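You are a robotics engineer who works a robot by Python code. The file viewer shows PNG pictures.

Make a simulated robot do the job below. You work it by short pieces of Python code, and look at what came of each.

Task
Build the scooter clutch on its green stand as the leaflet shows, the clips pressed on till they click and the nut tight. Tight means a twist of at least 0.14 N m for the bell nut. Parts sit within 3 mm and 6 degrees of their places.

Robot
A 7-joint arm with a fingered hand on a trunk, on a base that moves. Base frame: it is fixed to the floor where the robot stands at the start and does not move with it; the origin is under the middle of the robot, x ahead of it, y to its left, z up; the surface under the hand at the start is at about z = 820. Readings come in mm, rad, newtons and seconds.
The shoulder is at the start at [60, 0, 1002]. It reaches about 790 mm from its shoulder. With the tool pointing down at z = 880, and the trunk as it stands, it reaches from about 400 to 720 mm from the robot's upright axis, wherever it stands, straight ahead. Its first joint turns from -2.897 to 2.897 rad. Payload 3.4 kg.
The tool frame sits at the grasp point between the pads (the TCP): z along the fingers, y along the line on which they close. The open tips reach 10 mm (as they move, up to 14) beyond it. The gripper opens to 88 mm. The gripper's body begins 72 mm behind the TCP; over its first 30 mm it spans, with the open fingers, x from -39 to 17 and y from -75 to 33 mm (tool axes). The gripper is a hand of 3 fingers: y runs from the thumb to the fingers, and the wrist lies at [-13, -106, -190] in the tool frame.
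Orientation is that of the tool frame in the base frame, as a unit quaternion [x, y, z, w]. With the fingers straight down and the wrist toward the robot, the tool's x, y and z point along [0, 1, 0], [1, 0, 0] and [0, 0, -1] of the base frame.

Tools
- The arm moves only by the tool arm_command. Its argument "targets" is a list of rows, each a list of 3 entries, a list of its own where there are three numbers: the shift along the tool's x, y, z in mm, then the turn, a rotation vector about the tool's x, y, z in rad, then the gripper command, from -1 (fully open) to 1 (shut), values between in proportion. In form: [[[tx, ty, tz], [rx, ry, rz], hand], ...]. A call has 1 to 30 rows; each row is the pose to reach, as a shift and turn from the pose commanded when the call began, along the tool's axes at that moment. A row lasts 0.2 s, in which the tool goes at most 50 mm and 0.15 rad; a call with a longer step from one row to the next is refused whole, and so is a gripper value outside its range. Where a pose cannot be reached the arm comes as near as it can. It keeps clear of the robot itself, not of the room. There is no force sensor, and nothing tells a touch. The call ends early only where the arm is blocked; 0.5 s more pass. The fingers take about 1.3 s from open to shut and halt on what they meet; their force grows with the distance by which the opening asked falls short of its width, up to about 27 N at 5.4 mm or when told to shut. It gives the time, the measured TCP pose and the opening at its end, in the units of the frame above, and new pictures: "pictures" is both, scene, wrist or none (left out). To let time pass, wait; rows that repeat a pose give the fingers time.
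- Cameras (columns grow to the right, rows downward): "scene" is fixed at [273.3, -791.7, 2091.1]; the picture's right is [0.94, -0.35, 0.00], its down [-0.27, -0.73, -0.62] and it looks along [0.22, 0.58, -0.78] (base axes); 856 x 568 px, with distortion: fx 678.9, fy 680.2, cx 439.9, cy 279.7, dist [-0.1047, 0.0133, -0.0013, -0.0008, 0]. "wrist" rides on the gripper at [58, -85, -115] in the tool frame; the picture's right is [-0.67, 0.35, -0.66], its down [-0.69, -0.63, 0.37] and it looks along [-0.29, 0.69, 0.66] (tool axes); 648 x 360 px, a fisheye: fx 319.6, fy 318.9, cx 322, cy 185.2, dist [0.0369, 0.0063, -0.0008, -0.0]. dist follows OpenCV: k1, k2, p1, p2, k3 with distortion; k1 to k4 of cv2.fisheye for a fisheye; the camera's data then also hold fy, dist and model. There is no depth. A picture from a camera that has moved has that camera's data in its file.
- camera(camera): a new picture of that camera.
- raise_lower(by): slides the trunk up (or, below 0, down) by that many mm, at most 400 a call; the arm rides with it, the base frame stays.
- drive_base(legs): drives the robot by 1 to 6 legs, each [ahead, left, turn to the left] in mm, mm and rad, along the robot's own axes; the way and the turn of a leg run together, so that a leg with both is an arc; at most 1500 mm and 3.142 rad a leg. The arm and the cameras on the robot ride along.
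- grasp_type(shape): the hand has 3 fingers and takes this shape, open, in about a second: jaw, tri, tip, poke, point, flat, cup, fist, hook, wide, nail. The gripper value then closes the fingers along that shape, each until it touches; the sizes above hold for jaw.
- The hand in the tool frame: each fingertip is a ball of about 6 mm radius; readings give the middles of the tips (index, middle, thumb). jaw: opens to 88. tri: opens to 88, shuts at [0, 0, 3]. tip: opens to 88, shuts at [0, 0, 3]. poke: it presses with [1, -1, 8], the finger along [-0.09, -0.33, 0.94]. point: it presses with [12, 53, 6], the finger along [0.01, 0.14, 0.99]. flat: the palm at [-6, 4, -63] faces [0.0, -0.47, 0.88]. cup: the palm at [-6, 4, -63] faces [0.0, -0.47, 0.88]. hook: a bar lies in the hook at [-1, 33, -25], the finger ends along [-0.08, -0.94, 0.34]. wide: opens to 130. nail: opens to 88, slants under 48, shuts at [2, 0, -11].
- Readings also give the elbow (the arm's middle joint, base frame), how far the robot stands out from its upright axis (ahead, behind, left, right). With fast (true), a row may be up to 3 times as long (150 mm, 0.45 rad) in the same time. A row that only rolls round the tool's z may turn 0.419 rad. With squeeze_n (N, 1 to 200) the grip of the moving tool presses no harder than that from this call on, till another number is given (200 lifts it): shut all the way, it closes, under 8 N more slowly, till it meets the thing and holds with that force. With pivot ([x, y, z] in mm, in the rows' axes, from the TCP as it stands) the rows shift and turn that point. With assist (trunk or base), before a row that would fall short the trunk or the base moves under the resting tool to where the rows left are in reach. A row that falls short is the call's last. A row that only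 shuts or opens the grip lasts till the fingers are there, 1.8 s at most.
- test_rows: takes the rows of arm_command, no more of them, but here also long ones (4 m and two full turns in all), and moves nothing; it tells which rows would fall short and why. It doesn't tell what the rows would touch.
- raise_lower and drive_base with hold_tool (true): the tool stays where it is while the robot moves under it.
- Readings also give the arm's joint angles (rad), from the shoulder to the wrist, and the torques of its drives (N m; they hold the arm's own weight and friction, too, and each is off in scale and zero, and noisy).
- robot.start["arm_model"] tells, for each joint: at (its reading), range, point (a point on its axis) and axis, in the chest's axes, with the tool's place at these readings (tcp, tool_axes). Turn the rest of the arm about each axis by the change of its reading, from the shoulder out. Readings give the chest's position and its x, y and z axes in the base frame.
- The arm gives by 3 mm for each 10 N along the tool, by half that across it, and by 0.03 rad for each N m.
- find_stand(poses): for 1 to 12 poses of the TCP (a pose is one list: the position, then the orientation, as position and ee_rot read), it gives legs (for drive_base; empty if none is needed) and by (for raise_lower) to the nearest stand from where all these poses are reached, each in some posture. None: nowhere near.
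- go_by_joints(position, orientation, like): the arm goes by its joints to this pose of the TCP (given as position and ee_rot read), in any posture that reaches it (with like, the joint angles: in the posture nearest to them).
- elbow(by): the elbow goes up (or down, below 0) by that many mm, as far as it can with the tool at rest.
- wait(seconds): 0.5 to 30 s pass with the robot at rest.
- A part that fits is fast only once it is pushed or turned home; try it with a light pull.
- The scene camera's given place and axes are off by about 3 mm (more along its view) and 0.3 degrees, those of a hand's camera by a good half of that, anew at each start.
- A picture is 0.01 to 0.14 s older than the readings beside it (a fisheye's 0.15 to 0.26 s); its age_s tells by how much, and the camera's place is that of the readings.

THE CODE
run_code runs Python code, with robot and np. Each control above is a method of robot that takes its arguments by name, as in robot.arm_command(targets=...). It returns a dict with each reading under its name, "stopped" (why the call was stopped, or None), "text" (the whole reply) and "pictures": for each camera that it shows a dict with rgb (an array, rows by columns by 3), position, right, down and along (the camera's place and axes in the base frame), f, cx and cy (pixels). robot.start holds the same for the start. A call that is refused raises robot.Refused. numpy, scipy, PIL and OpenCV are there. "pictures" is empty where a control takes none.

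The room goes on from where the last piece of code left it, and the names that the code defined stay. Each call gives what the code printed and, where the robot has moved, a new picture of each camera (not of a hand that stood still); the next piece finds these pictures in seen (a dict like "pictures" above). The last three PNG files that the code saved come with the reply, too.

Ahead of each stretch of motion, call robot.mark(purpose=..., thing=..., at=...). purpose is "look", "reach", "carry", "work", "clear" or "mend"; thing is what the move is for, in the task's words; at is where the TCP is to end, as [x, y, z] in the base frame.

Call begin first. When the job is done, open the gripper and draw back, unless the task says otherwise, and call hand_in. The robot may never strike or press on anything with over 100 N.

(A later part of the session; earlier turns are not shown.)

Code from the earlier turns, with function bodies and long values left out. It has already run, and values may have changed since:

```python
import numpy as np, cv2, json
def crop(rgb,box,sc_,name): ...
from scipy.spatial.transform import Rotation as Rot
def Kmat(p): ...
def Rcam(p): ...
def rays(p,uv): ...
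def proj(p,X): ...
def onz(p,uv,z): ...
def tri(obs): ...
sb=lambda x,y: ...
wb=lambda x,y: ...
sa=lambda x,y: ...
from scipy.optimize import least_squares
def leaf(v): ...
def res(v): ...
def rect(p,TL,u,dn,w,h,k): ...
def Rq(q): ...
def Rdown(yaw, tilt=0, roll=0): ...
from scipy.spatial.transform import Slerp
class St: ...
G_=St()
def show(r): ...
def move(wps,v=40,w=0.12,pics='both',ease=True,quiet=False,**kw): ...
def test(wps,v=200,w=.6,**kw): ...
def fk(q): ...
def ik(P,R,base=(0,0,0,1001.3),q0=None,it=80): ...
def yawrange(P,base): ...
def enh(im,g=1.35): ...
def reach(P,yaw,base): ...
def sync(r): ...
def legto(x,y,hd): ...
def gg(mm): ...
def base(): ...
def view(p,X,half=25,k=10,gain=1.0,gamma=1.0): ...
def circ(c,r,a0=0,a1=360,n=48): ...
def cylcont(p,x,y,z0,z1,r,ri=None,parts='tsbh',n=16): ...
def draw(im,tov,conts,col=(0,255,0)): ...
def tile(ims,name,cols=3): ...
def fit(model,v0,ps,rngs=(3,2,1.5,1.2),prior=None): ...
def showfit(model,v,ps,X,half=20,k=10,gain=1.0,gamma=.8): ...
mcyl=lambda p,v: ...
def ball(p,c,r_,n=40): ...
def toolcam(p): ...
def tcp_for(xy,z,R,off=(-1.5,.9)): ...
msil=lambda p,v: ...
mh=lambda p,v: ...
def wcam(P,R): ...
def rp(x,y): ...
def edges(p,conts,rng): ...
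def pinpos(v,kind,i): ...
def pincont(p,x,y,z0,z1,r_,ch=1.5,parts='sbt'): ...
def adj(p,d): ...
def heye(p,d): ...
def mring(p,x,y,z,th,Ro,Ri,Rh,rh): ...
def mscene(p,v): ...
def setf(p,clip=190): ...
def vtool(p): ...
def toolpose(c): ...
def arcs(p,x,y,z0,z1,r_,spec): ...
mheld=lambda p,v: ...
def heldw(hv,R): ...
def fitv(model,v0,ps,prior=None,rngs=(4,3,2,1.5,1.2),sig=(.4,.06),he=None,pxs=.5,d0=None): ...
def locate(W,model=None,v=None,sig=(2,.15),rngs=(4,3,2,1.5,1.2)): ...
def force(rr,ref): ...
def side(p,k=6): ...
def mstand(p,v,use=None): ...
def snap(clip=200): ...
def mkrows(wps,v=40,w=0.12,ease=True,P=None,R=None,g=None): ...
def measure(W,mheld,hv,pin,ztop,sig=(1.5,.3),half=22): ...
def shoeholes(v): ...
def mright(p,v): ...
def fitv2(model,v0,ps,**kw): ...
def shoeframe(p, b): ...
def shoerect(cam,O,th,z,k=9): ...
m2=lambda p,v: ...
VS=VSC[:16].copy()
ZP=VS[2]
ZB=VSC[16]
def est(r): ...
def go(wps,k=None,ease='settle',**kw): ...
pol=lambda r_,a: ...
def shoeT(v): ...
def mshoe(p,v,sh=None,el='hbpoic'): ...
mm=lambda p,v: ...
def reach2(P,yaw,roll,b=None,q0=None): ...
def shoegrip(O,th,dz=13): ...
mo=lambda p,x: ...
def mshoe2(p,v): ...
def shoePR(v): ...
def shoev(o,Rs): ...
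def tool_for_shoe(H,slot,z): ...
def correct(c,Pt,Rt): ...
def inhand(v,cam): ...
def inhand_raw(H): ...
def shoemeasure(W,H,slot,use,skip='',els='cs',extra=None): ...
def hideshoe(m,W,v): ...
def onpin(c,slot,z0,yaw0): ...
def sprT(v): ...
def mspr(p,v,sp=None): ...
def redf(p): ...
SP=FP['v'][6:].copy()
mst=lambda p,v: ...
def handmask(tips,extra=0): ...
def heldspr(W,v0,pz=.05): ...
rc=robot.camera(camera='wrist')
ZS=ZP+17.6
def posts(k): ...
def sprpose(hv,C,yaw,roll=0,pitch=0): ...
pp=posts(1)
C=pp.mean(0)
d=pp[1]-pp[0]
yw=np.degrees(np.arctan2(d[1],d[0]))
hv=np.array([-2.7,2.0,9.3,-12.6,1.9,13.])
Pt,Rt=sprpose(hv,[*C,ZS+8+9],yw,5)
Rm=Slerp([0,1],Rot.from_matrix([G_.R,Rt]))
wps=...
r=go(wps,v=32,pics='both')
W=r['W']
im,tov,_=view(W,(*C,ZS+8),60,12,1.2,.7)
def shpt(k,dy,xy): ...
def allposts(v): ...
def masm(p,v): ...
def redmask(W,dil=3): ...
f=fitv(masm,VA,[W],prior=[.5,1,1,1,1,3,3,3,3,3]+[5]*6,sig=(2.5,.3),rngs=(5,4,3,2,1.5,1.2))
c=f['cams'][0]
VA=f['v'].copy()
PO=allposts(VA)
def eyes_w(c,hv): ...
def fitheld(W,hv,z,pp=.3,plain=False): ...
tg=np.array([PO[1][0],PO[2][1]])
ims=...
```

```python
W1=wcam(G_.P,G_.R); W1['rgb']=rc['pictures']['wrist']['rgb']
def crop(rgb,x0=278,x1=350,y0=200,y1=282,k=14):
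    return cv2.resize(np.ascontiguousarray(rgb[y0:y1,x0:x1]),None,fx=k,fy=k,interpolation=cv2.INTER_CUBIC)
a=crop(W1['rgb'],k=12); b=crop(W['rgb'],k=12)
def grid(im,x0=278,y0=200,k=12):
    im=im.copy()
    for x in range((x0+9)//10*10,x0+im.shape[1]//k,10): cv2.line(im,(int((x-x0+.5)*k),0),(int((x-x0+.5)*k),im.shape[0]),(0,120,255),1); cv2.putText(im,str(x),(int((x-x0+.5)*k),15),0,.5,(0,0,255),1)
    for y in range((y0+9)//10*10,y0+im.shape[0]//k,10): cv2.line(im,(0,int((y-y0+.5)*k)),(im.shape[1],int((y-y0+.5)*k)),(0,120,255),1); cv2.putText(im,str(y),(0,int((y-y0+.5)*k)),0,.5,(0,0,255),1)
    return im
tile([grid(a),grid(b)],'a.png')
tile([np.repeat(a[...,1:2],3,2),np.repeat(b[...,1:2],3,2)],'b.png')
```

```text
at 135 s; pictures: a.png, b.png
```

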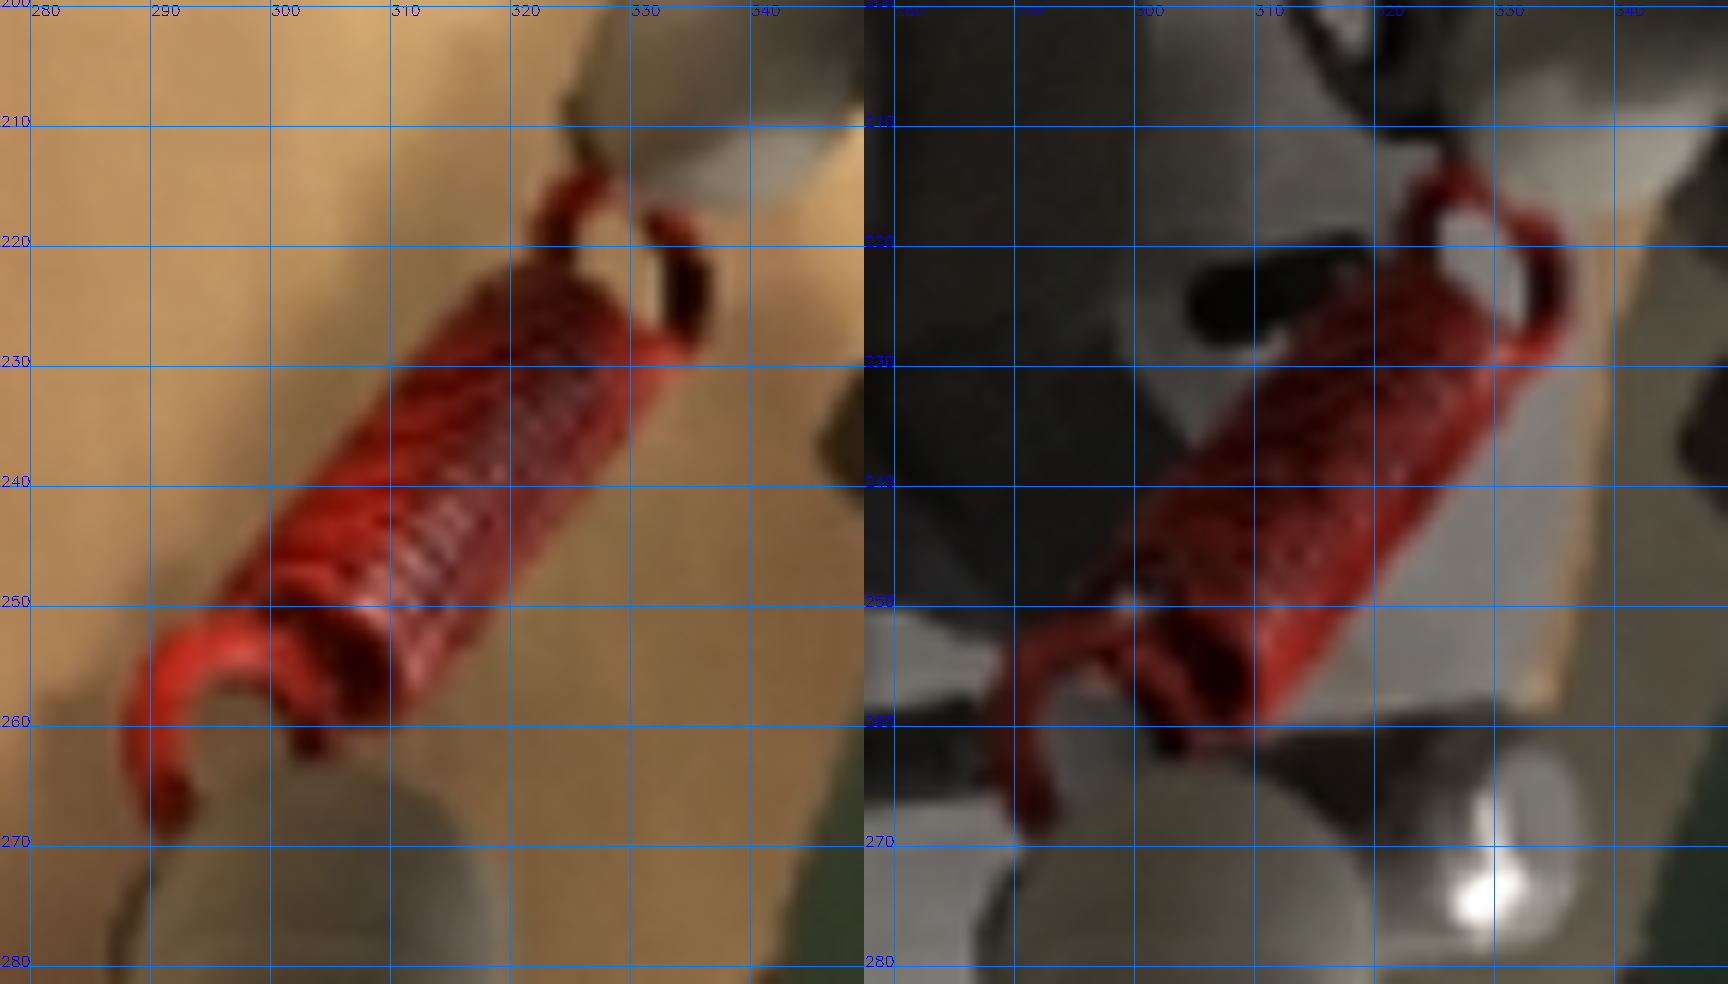

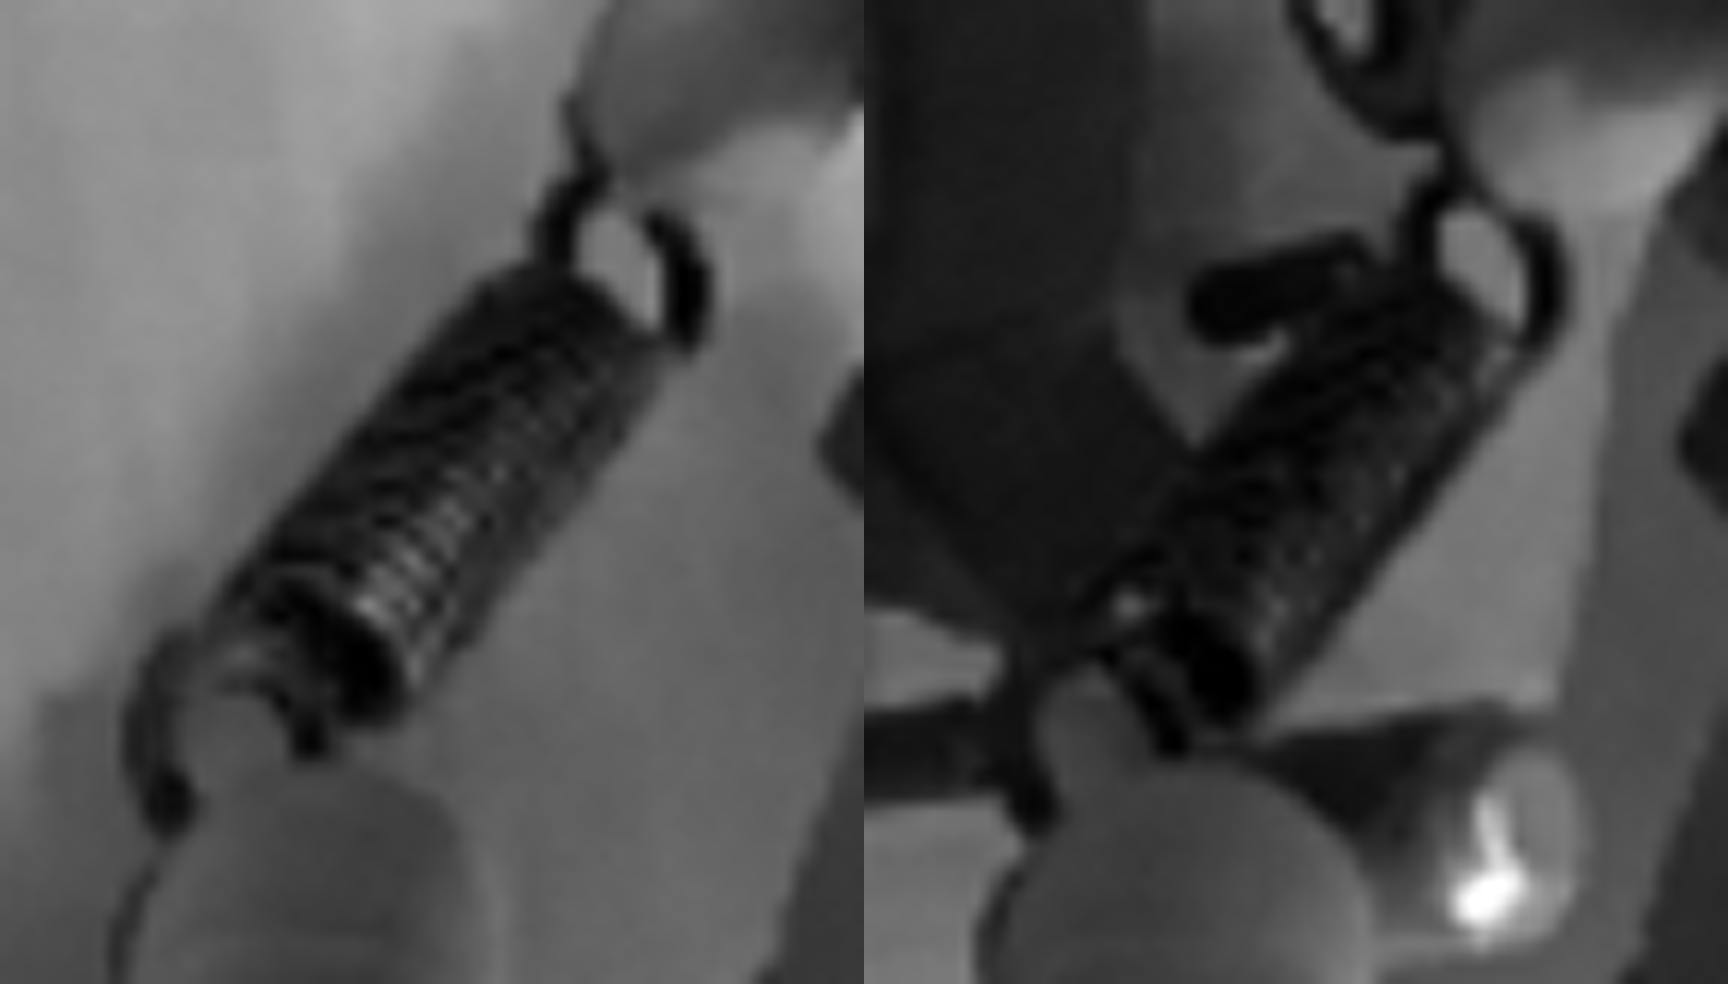

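```python
def fitclick(far,near,edge,z,h0,R_=3.8,rc_=3.95,pp=.1,pitch0=0):
    q=wcam(np.zeros(3),Rdown(0))
    def dist(pts,cur):
        uv=proj(q,cur); return np.array([np.min(np.linalg.norm(uv-p,axis=1)) for p in np.array(pts)])
    def ff(x):
        v=np.r_[x[:2],z,x[2:5]]; T,R=sprT(v); out=[]
        for pts,s in((far,1),(near,-1)):
            cur=T(circ((s*SP[0],0,0),R_,0,360,720)); uv=proj(q,cur); ce=uv.mean(0)
            for p in np.array(pts):
                dd=np.linalg.norm(uv-p,axis=1); j=dd.argmin(); out.append(dd[j]*np.sign(np.linalg.norm(p-ce)-np.linalg.norm(uv[j]-ce)))
        pc=R.T@(q['position']-v[:3]); n=np.array([0,-pc[2],pc[1]]); n/=np.linalg.norm(n)
        for p in np.array(edge):
            best=[]
            for sg in(1,-1):
                uv=proj(q,T(np.array([[-10,0,0],[10,0,0]])+sg*rc_*n)); t=(uv[1]-uv[0]); t/=np.linalg.norm(t); best.append(np.cross(t,p-uv[0]))
            out.append(min(best,key=abs))
        return np.r_[out,pp*(x[3]-pitch0)]
    o=least_squares(ff,np.r_[h0[:2],h0[3:6]],diff_step=None,x_scale=1,jac='3-point'); x=o.x
    return np.r_[x[:2],z,x[2:5]],np.sqrt(np.mean(o.fun**2))
far=[(323.7,218.8),(324.8,215.3),(327,214.3),(329.7,216.6),(332.8,218.8),(334.4,223.3),(333.7,227.4),(323.8,221.6)]
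near=[(291.3,267),(290.1,262),(290.7,257),(293.4,253.7),(297.2,252.8),(300.5,256.2),(302.8,260.8)]
edge=[(317.4,223.7),(306.2,234.9),(294.9,249.9),(331.8,230.5),(322.5,243),(312.3,258)]
ims=[]
for z in (7,8.5,10,11.5):
    v,e=fitclick(far,near,edge,z,[-3,2.4,z,-13.5,1,-5]); E=eyes_w(c,v); print(z,v,e,'\n  post-eye',(tg-E[:,:2]).ravel(),'over',E[:,2]-VA[0]-VA[4])
    T,_=sprT(v); im=crop(W['rgb'],k=6).copy()
    for s in(1,-1):
        for p in proj(wcam(np.zeros(3),Rdown(0)),T(circ((s*SP[0],0,0),3.8,0,360,40))): cv2.circle(im,(int((p[0]-278+.5)*6),int((p[1]-200+.5)*6)),1,(0,255,0),-1)
    ims.append(im)
tile(ims,'a.png',4)
```

```text
7 [ -1.36   1.3    7.   -11.53   1.27   3.67] 0.450801588451867 
  post-eye [ 0.75 -0.45  0.96 -0.45] over [6.09 6.4 ]
8.5 [ -2.51   2.07   8.5  -11.78   2.12   4.02] 0.4337176844941029 
  post-eye [ 0.13 -1.88  0.54 -1.85] over [7.68 7.55]
10 [ -3.67   2.84  10.   -12.03   2.95   4.52] 0.42895123739529445 
  post-eye [-0.48 -3.31  0.11 -3.26] over [9.27 8.71]
11.5 [ -4.82   3.62  11.5  -12.29   3.78   4.87] 0.43735339177141863 
  post-eye [-1.11 -4.74 -0.31 -4.67] over [10.86  9.87]
at 135 s; pictures: a.png
```

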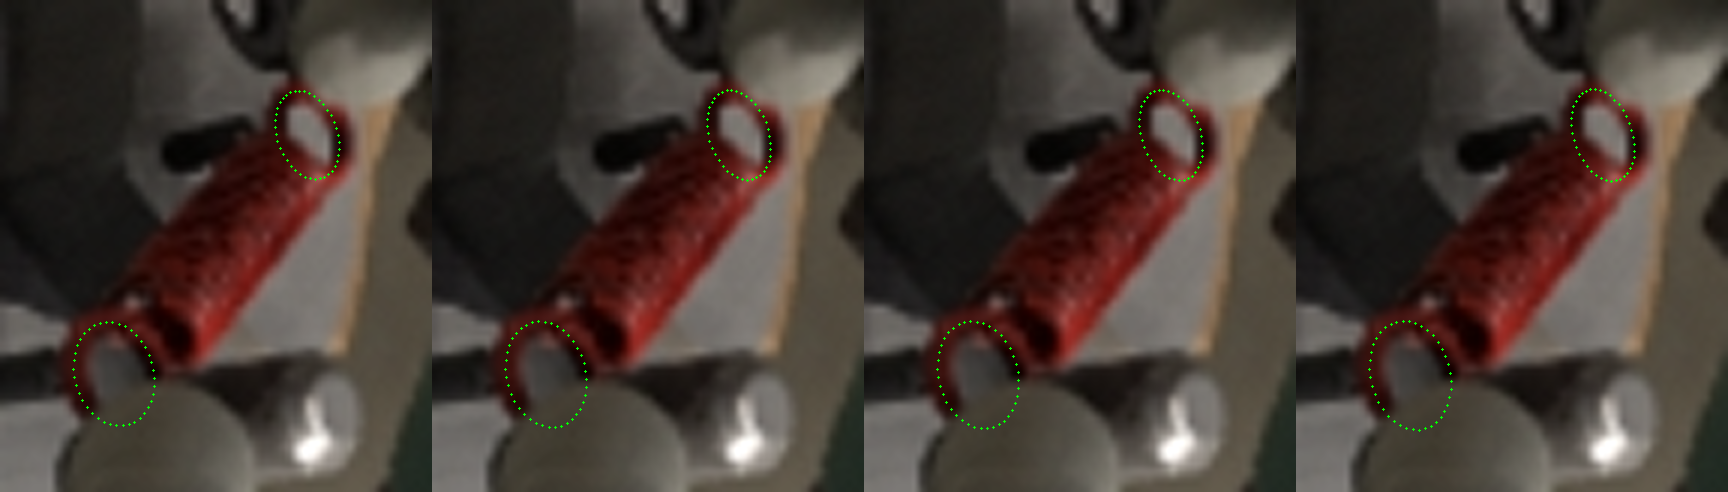

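```python
q=wcam(np.zeros(3),Rdown(0))
def ball(q,C,r_=6):
    C=np.array(C,float); a=C-q['position']; a/=np.linalg.norm(a); u=np.cross(a,[0,0,1.]); u/=np.linalg.norm(u); w=np.cross(a,u); t=np.radians(np.arange(0,360,6))
    return C+r_*(np.cos(t)[:,None]*u+np.sin(t)[:,None]*w)
tv=lambda t:np.array([t[1],t[0],-t[2]])
ims=[]
for rgb in (W1['rgb'],W['rgb']):
    im=crop(rgb,270,370,185,300,8).copy(); im=((im/255.)**.7*255).astype(np.uint8)
    for t in (r['fingertips'][0],r['fingertips'][2]):
        for p in np.r_[proj(q,ball(q,tv(t))),proj(q,tv(t))]: cv2.circle(im,(int((p[0]-270+.5)*8),int((p[1]-185+.5)*8)),1,(0,255,0),-1)
    ims.append(im)
tile(ims,'a.png')
for z in (5,6,7,8,9,10):
    X=onz(q,np.array([[329.7,216.6]]),z)[0]; print(z,X,np.linalg.norm(X-tv(r['fingertips'][0])))
for z in (6,7,8,9,10,11,12):
    X=onz(q,np.array([[297,261.5]]),z)[0]; print(z,X,np.linalg.norm(X-tv(r['fingertips'][2])))
```

```text
5 [18.53 -1.86  5.  ] 6.422660983934029
6 [17.58 -1.31  6.  ] 6.175471001556391
7 [16.64 -0.77  7.  ] 6.277206994814312
8 [15.69 -0.22  8.  ] 6.712021365326109
9 [14.75  0.33  9.  ] 7.421600336154529
10 [13.8   0.87 10.  ] 8.336071609504675
6 [-15.5    3.66   6.  ] 9.721393419695575
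7 [-16.14   4.16   7.  ] 8.86914292078527
8 [-16.79   4.66   8.  ] 8.132952169700316
9 [-17.43   5.16   9.  ] 7.546862563771387
10 [-18.07   5.66  10.  ] 7.14789247504308
11 [-18.71   6.16  11.  ] 6.968257158687801
12 [-19.35   6.66  12.  ] 7.02480302506291
at 135 s; pictures: a.png
```

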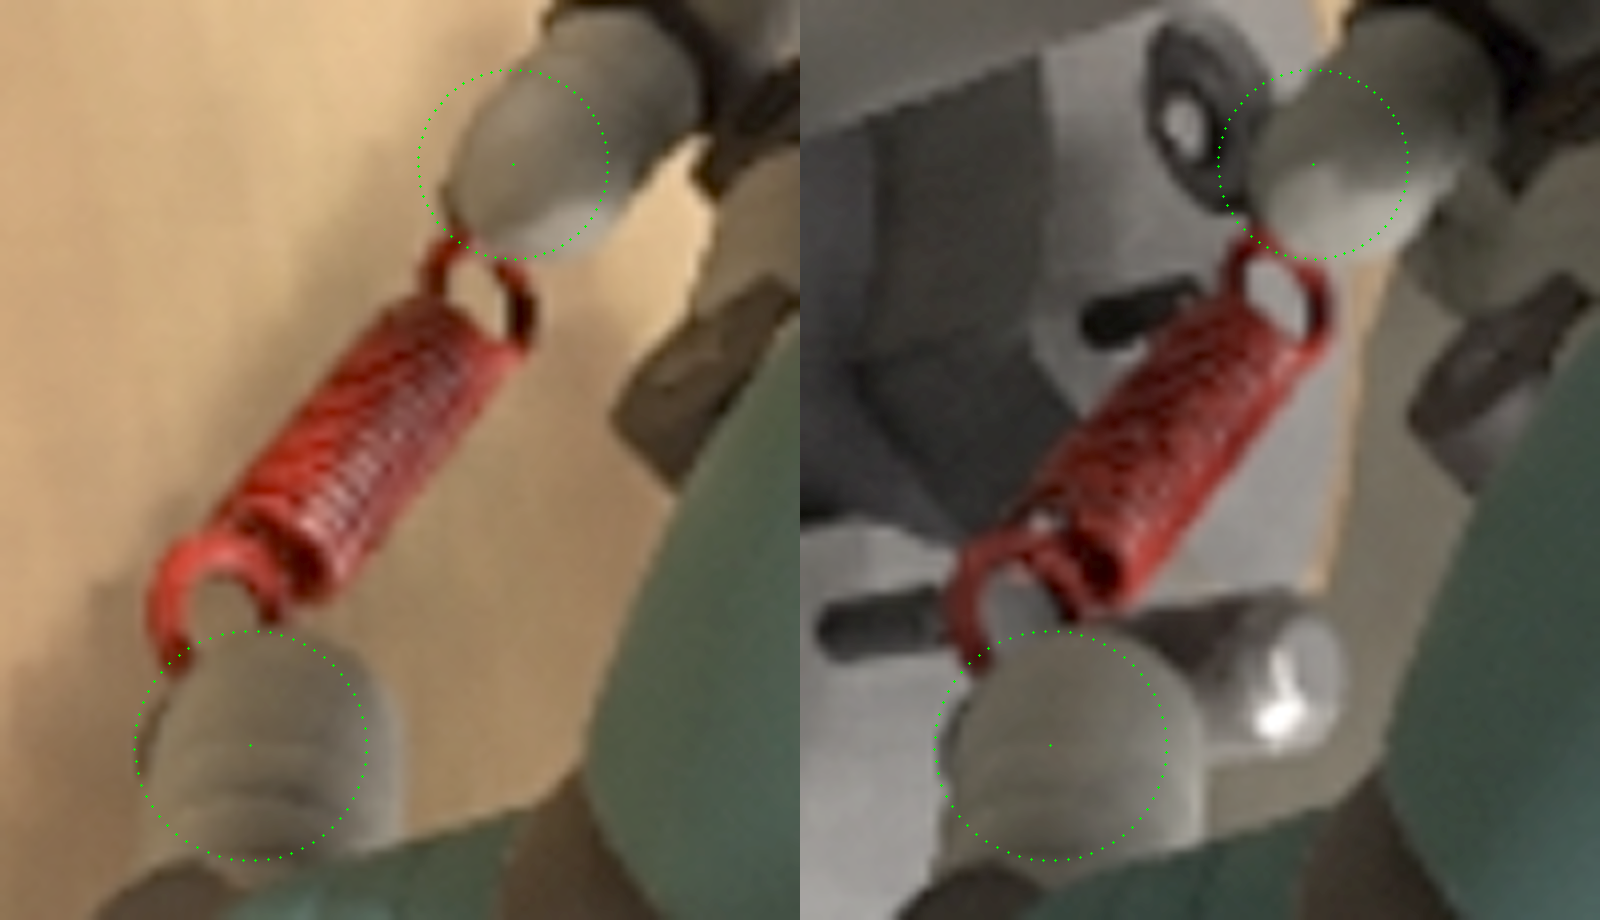

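```python
def shift(dP,dyaw=0,about=None):
    Rz=Rot.from_euler('z',dyaw,degrees=True).as_matrix(); about=G_.P if about is None else np.array(about)
    return about+Rz@(G_.P-about)+np.array(dP),Rz@G_.R
hv,e=fitclick(far,near,edge,9.5,[-3,2.4,9.5,-12,2,4]); E=eyes_w(c,hv); print(hv,tg-E[:,:2])
ref=r
P1,R1=shift([0,-2.8,-7.3],1.0,G_.P+heldw(hv,G_.R))
robot.mark(purpose='carry',thing='spring',at=P1.tolist())
r=go([(P1,R1,1)],v=3.5,pics='wrist')
def asmloc(r,skip='a2'):
    W=r['W']; W['hmask']=handmask(r['fingertips'],2); W['mask']=W['hmask']|redmask(W,5); W['skip']=skip
    f=fitv(masm,VA,[W],prior=[50]*16,sig=(2.5,.3),rngs=(4,3,2,1.5,1.2)); c=f['cams'][0]; print('loc',f['d'][0],f['med'],toolpose(c)[0]); return c
Wp=W; W=r['W']; c=asmloc(r); E=eyes_w(c,hv); print('post-eye',(tg-E[:,:2]).ravel(),'over',E[:,2]-VA[0]-VA[4],force(r,ref))
gm=lambda im,g=.6:((im/255.)**g*255).astype(np.uint8)
tile([grid(gm(crop(Wp['rgb'],k=12))),grid(gm(crop(W['rgb'],k=12)))],'a.png')
tile([view(c,(*C,ZS+8),32,16,1.3,.6)[0]],'b.png')
```

```text
[ -3.28   2.59   9.5  -11.96   2.67   4.26] [[-0.28 -2.84]
 [ 0.25 -2.79]]
t 136.5 aim [497.25  59.54 900.26] est-aim [-0.42 -0.81  1.57] rerr [ 0.02 -0.08 -0.48] gap 28.6 None
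   tips [[0.7, 19.3, -10.2], [-6.8, -3.3, -42.4], [0.0, -22.0, -11.0]] q [0.054, 0.447, 0.66, 1.78, -0.682, 1.585, 2.391] tau [-0.08, -9.48, 1.12, -4.0, -0.38, 0.17, 0.07]
loc [ 1.18  0.56 -0.45  0.05 -0.12 -0.17] [0.21] [497.92  59.5  901.21]
post-eye [0.42 0.92 0.66 0.92] over [1.91 1.46] [-1.18  1.05  1.01]
at 137 s; pictures: scene, wrist, a.png, b.png
```

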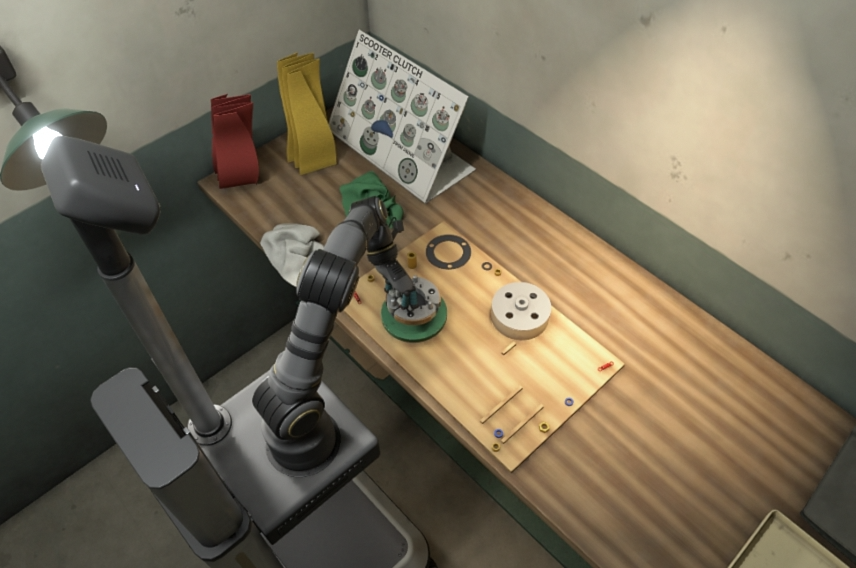

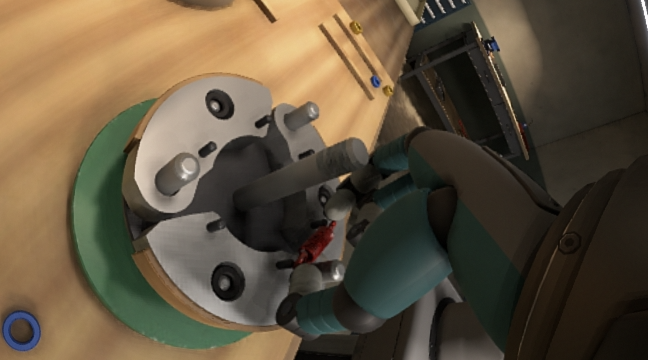

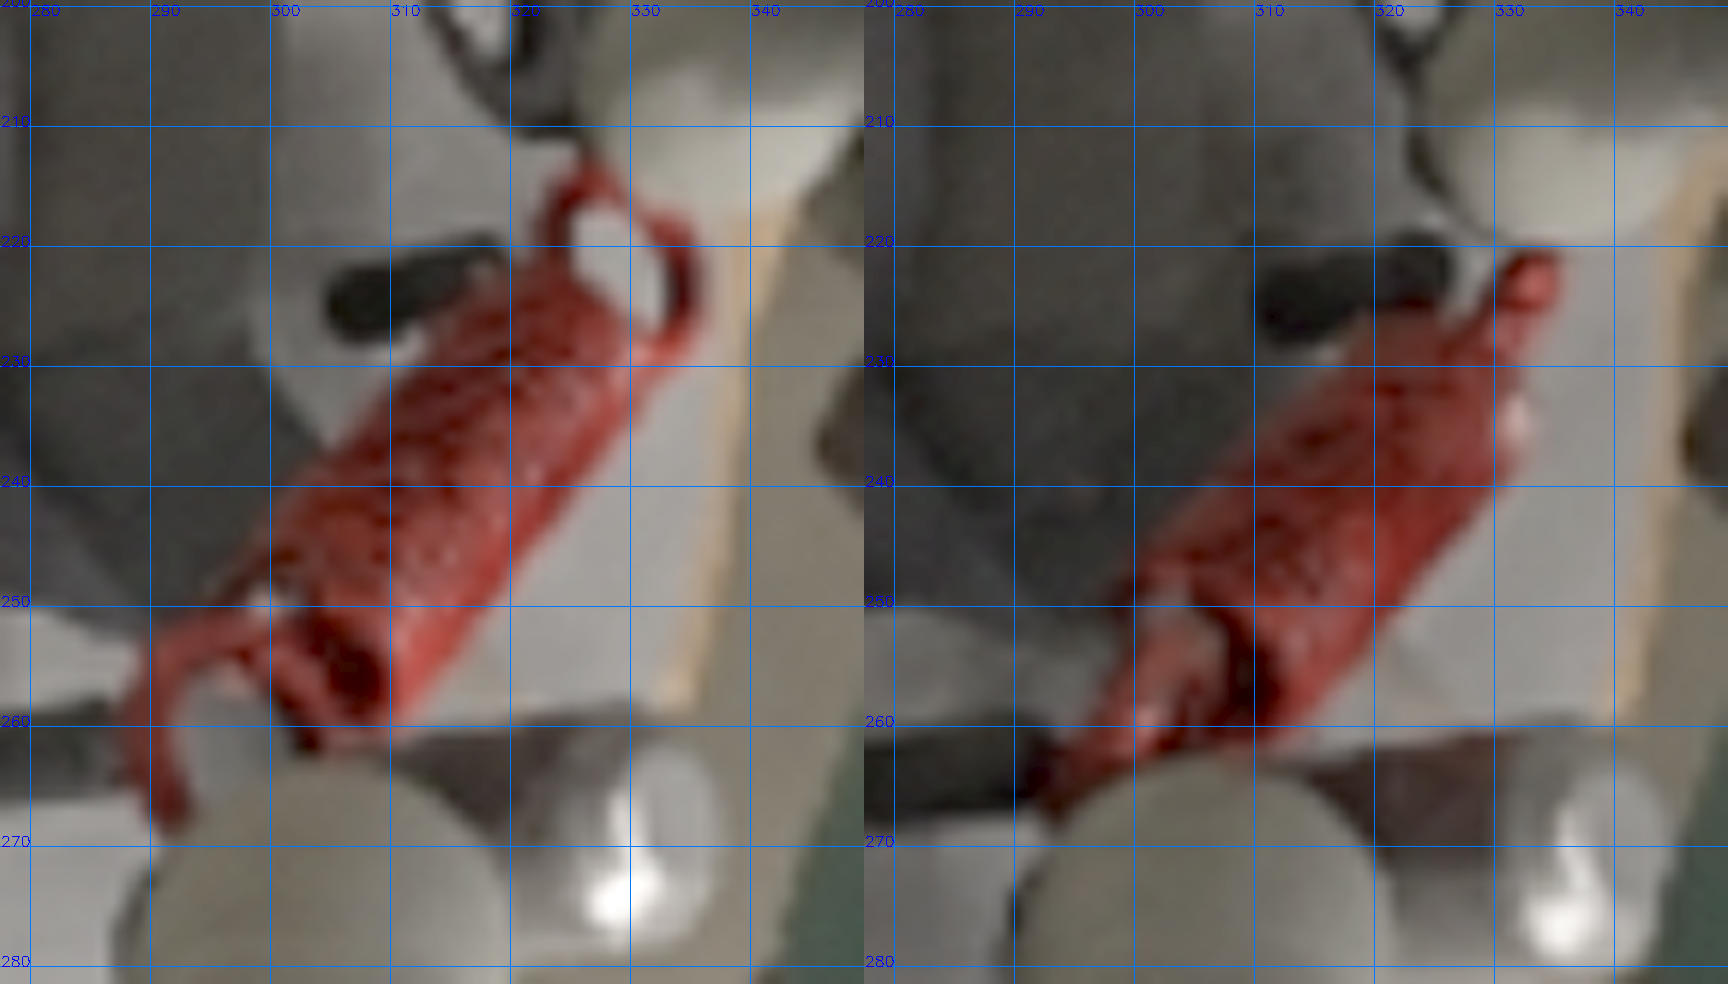

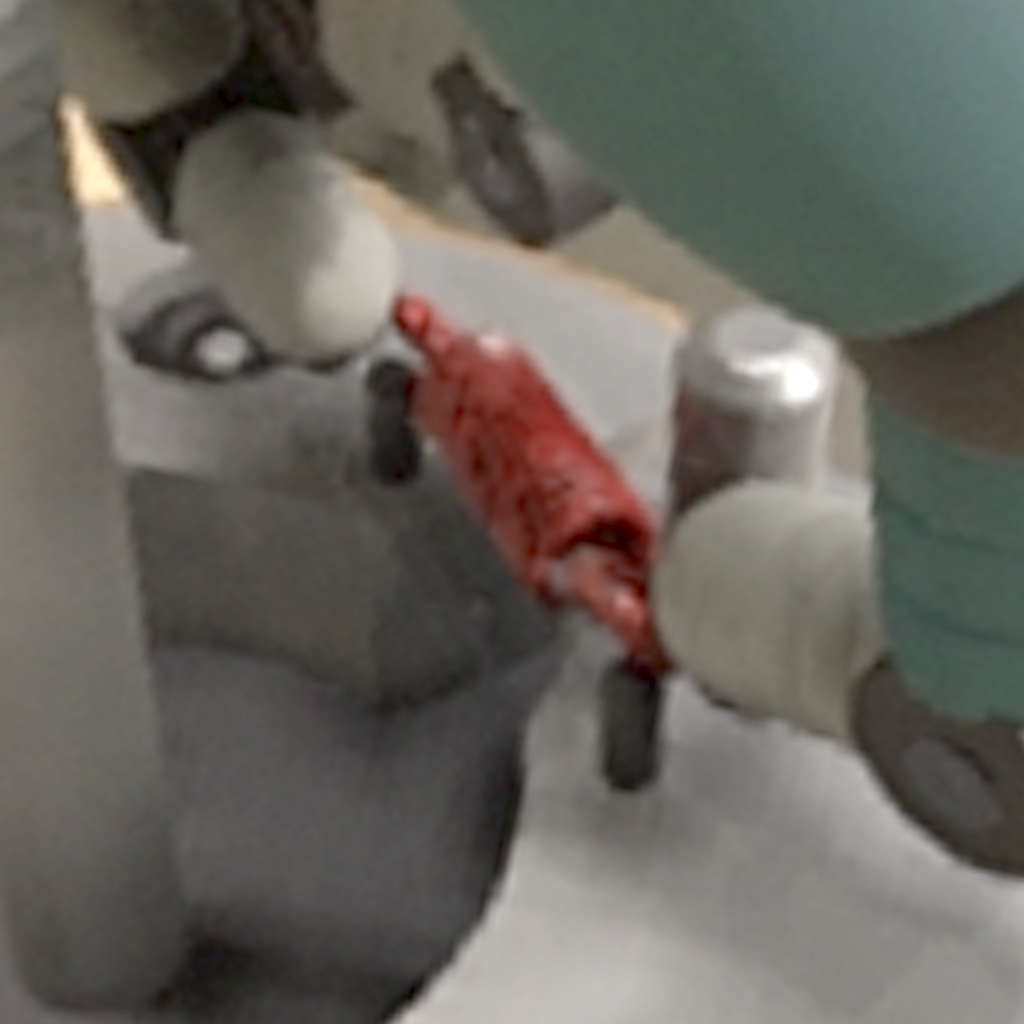

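```python
Rb=Rdown(-70,0,-22); Pb=np.array([578,-108,ZB+12.])
P0=G_.P.copy()
wps=[(P0+[0,0,8],None,1,5),(P0+[0,-1,30],None,1,14),([505,35,940],None,1,25),([548,-55,925],Rdown(-70,0,-15),1,32),([575,-103,870],Rb,1,32),(Pb,Rb,1,16)]
print(test(wps))
robot.mark(purpose='mend',thing='spring',at=Pb.tolist())
r=go(wps,pics='both'); Wp=W; W=r['W']
tile([grid(gm(crop(Wp['rgb'],k=12))),grid(gm(crop(W['rgb'],k=12)))],'a.png')
```

```text
every row is in reach
fingertips at the last pose, as now bent (base frame): [[589.0, -125.0, 855.0], [586.0, -102.0, 888.0], [575.0, -87.0, 856.0]]
t 139.8 aim [ 578.   -108.    845.28] est-aim [ 1.36 -1.34  0.82] rerr [0.11 0.16 0.05] gap 0.0 None
   tips [[2.7, 3.2, -10.4], [-8.0, -3.2, -42.9], [1.1, -7.2, -11.1]] q [0.37, 0.569, 0.456, 1.784, -0.838, 1.435, 1.95] tau [-0.43, -11.24, 1.31, -3.46, -0.3, 0.14, 0.06]
at 140 s; pictures: scene, wrist, a.png
```

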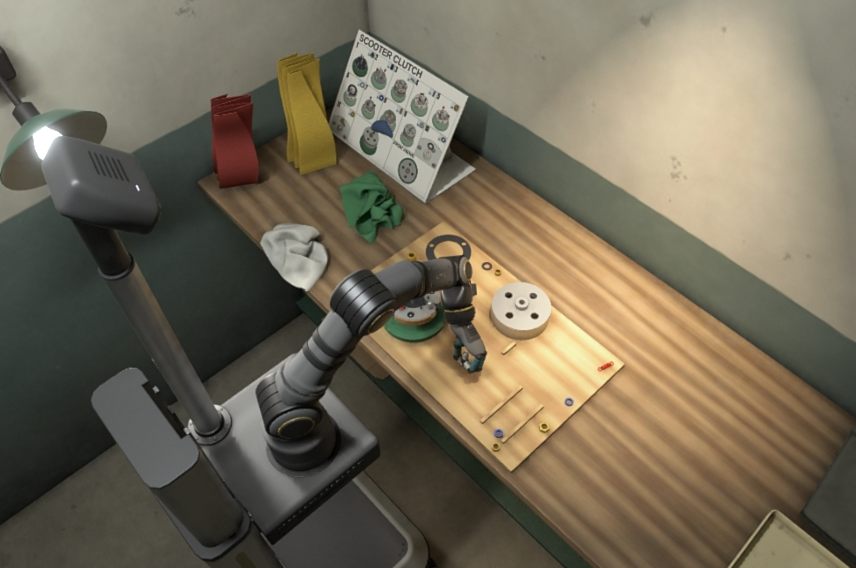

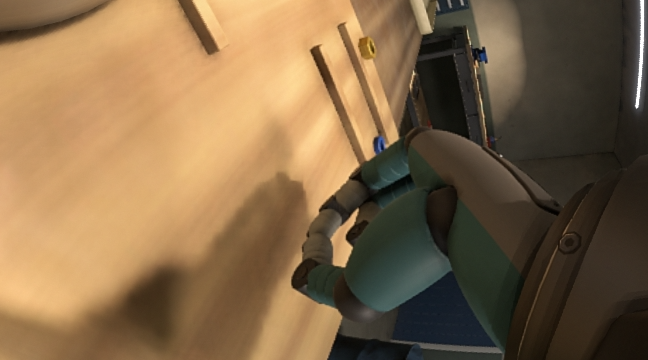

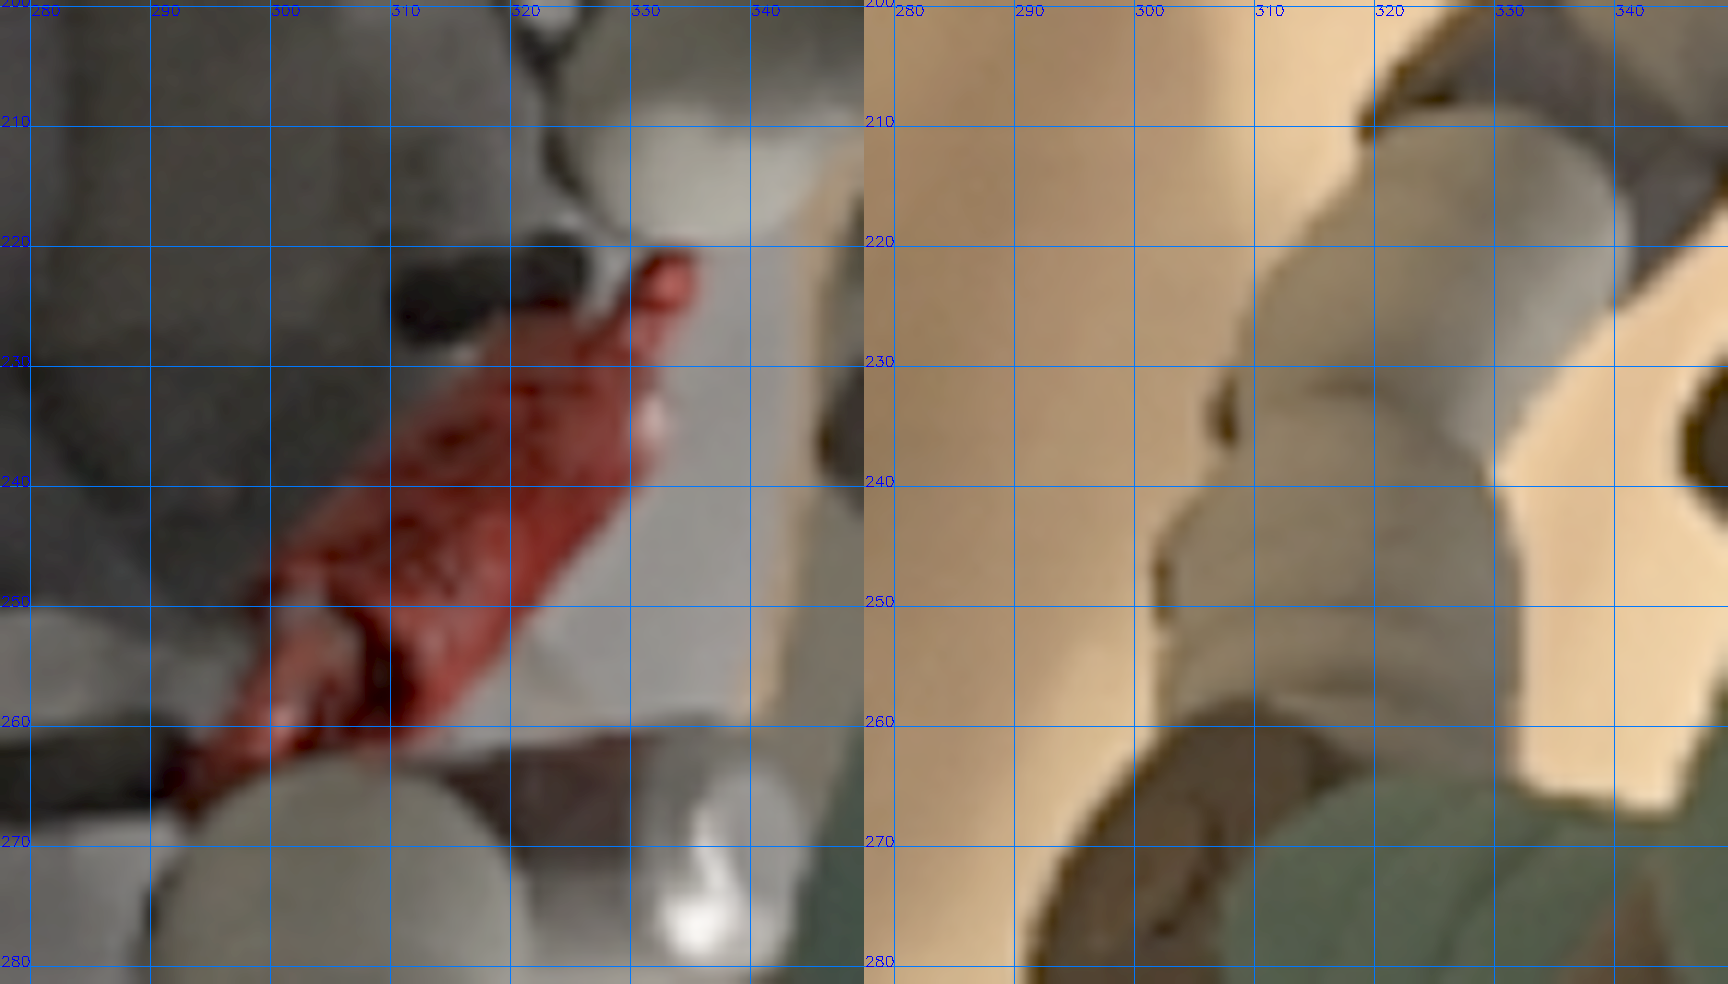

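```python
S=r['S']; im,tov,_=view(S,(*VS[:2],ZS),80,6,1.3,.7); im2=im.copy(); draw(im2,tov,[circ((*p,ZS+z),1.7,0,360,10) for k in PO for p in k for z in (0,8)]+[circ((*pinpos(VS,'p',k),ZS+z),5,0,360,20) for k in range(3) for z in(0,18)]); tile([im,im2],'a.png')
```

```text
at 140 s; pictures: a.png
```

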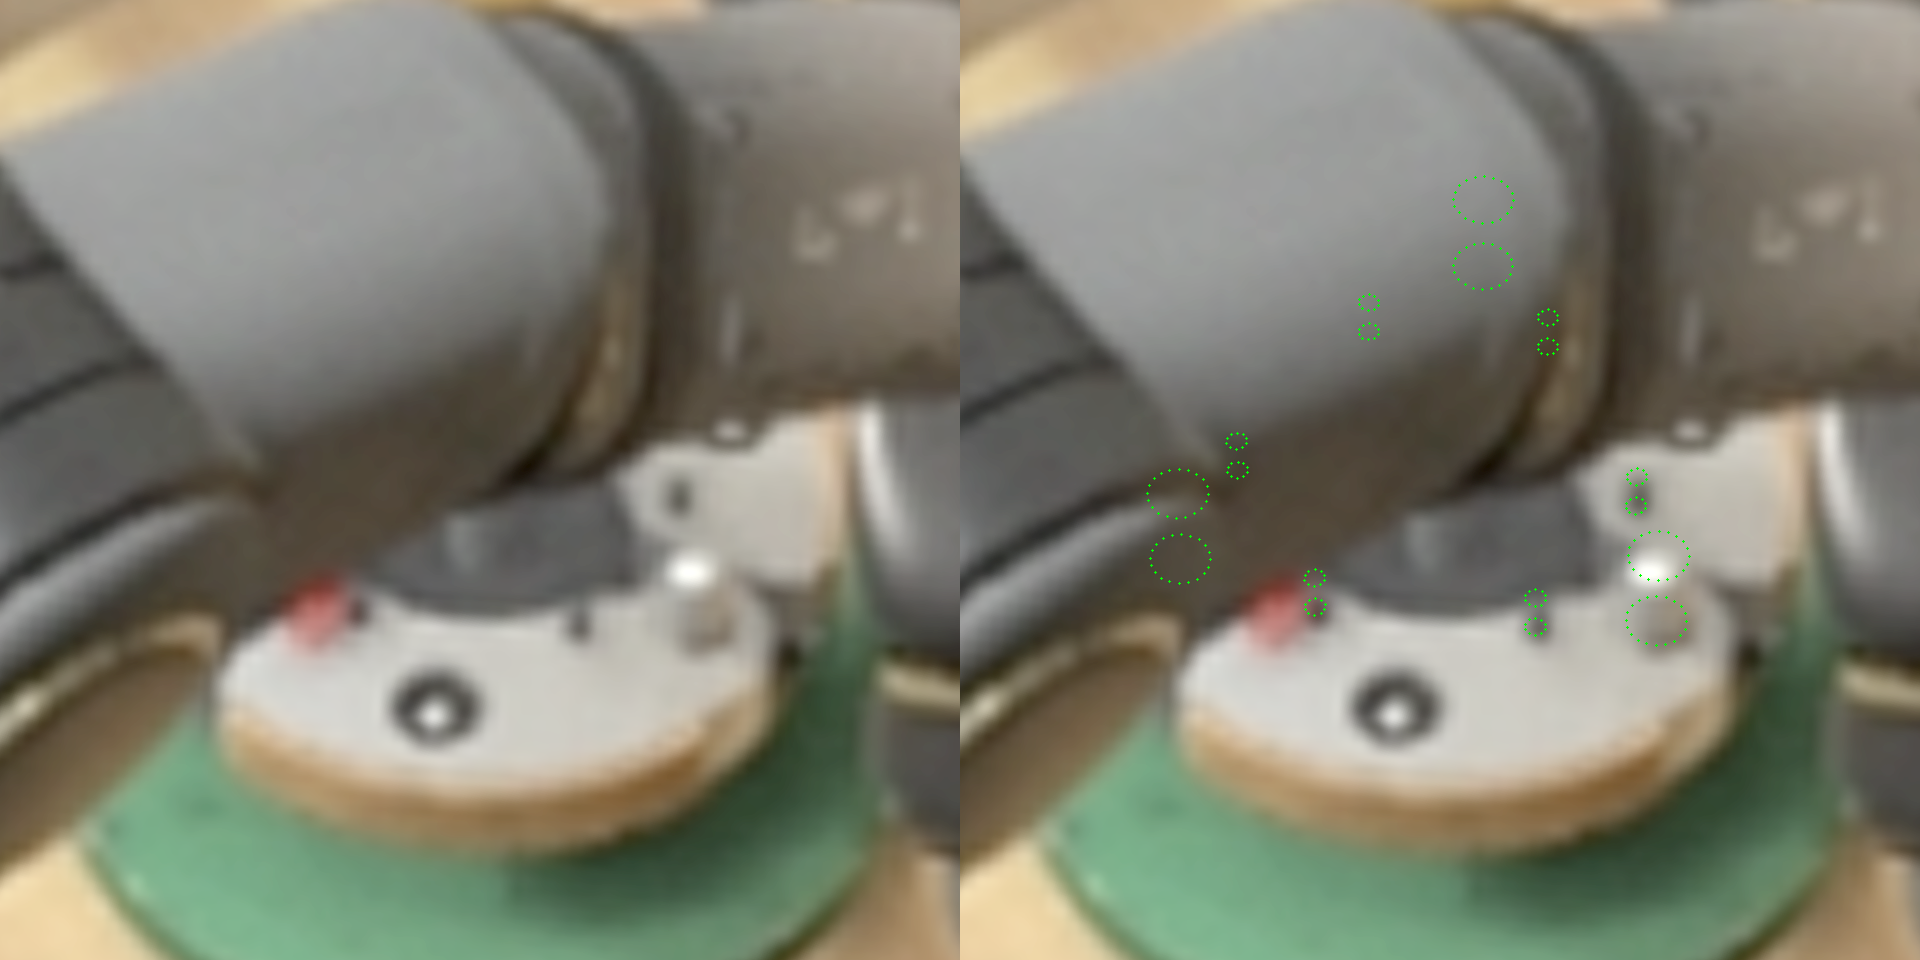

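```python
Rn=Rdown(7.5,0,10); Pn=np.array([497,48,950.])
wps=[([565,-90,910],Rdown(-50,0,-12),gg(10)),([520,-5,962],Rdown(-10,0,4),gg(20)),(Pn,Rn,gg(20),25)]
print(test(wps))
robot.mark(purpose='mend',thing='spring',at=Pn.tolist())
r=go(wps,pics='both'); W=r['W']; c=asmloc(r,'')
tile([view(c,(*C,ZS+4),35,14,1.3,.6)[0]]+showfit(masm,VA,[c],(*VS[:2],ZS+10),70,7,1.2,.7),'a.png')
```

```text
every row is in reach
fingertips at the last pose, as now bent (base frame): [[499.0, 50.0, 960.0], [496.0, 33.0, 991.0], [490.0, 47.0, 961.0]]
t 143.3 aim [497.  48. 950.] est-aim [ 0.71 -0.54  0.09] rerr [-0.4  -0.03 -0.01] gap 19.3 None
   tips [[2.4, 15.8, -10.3], [-8.0, -3.1, -40.4], [2.1, -16.2, -11.9]] q [0.045, -0.372, 0.278, 2.438, -0.192, 0.429, 0.721] tau [-0.48, -2.54, -1.48, -4.79, -0.04, -0.4, -0.07]
loc [ 0.07  1.37 -0.32  0.08 -0.04 -0.18] [0.28] [497.77  48.71 949.79]
at 143 s; pictures: scene, wrist, a.png
```

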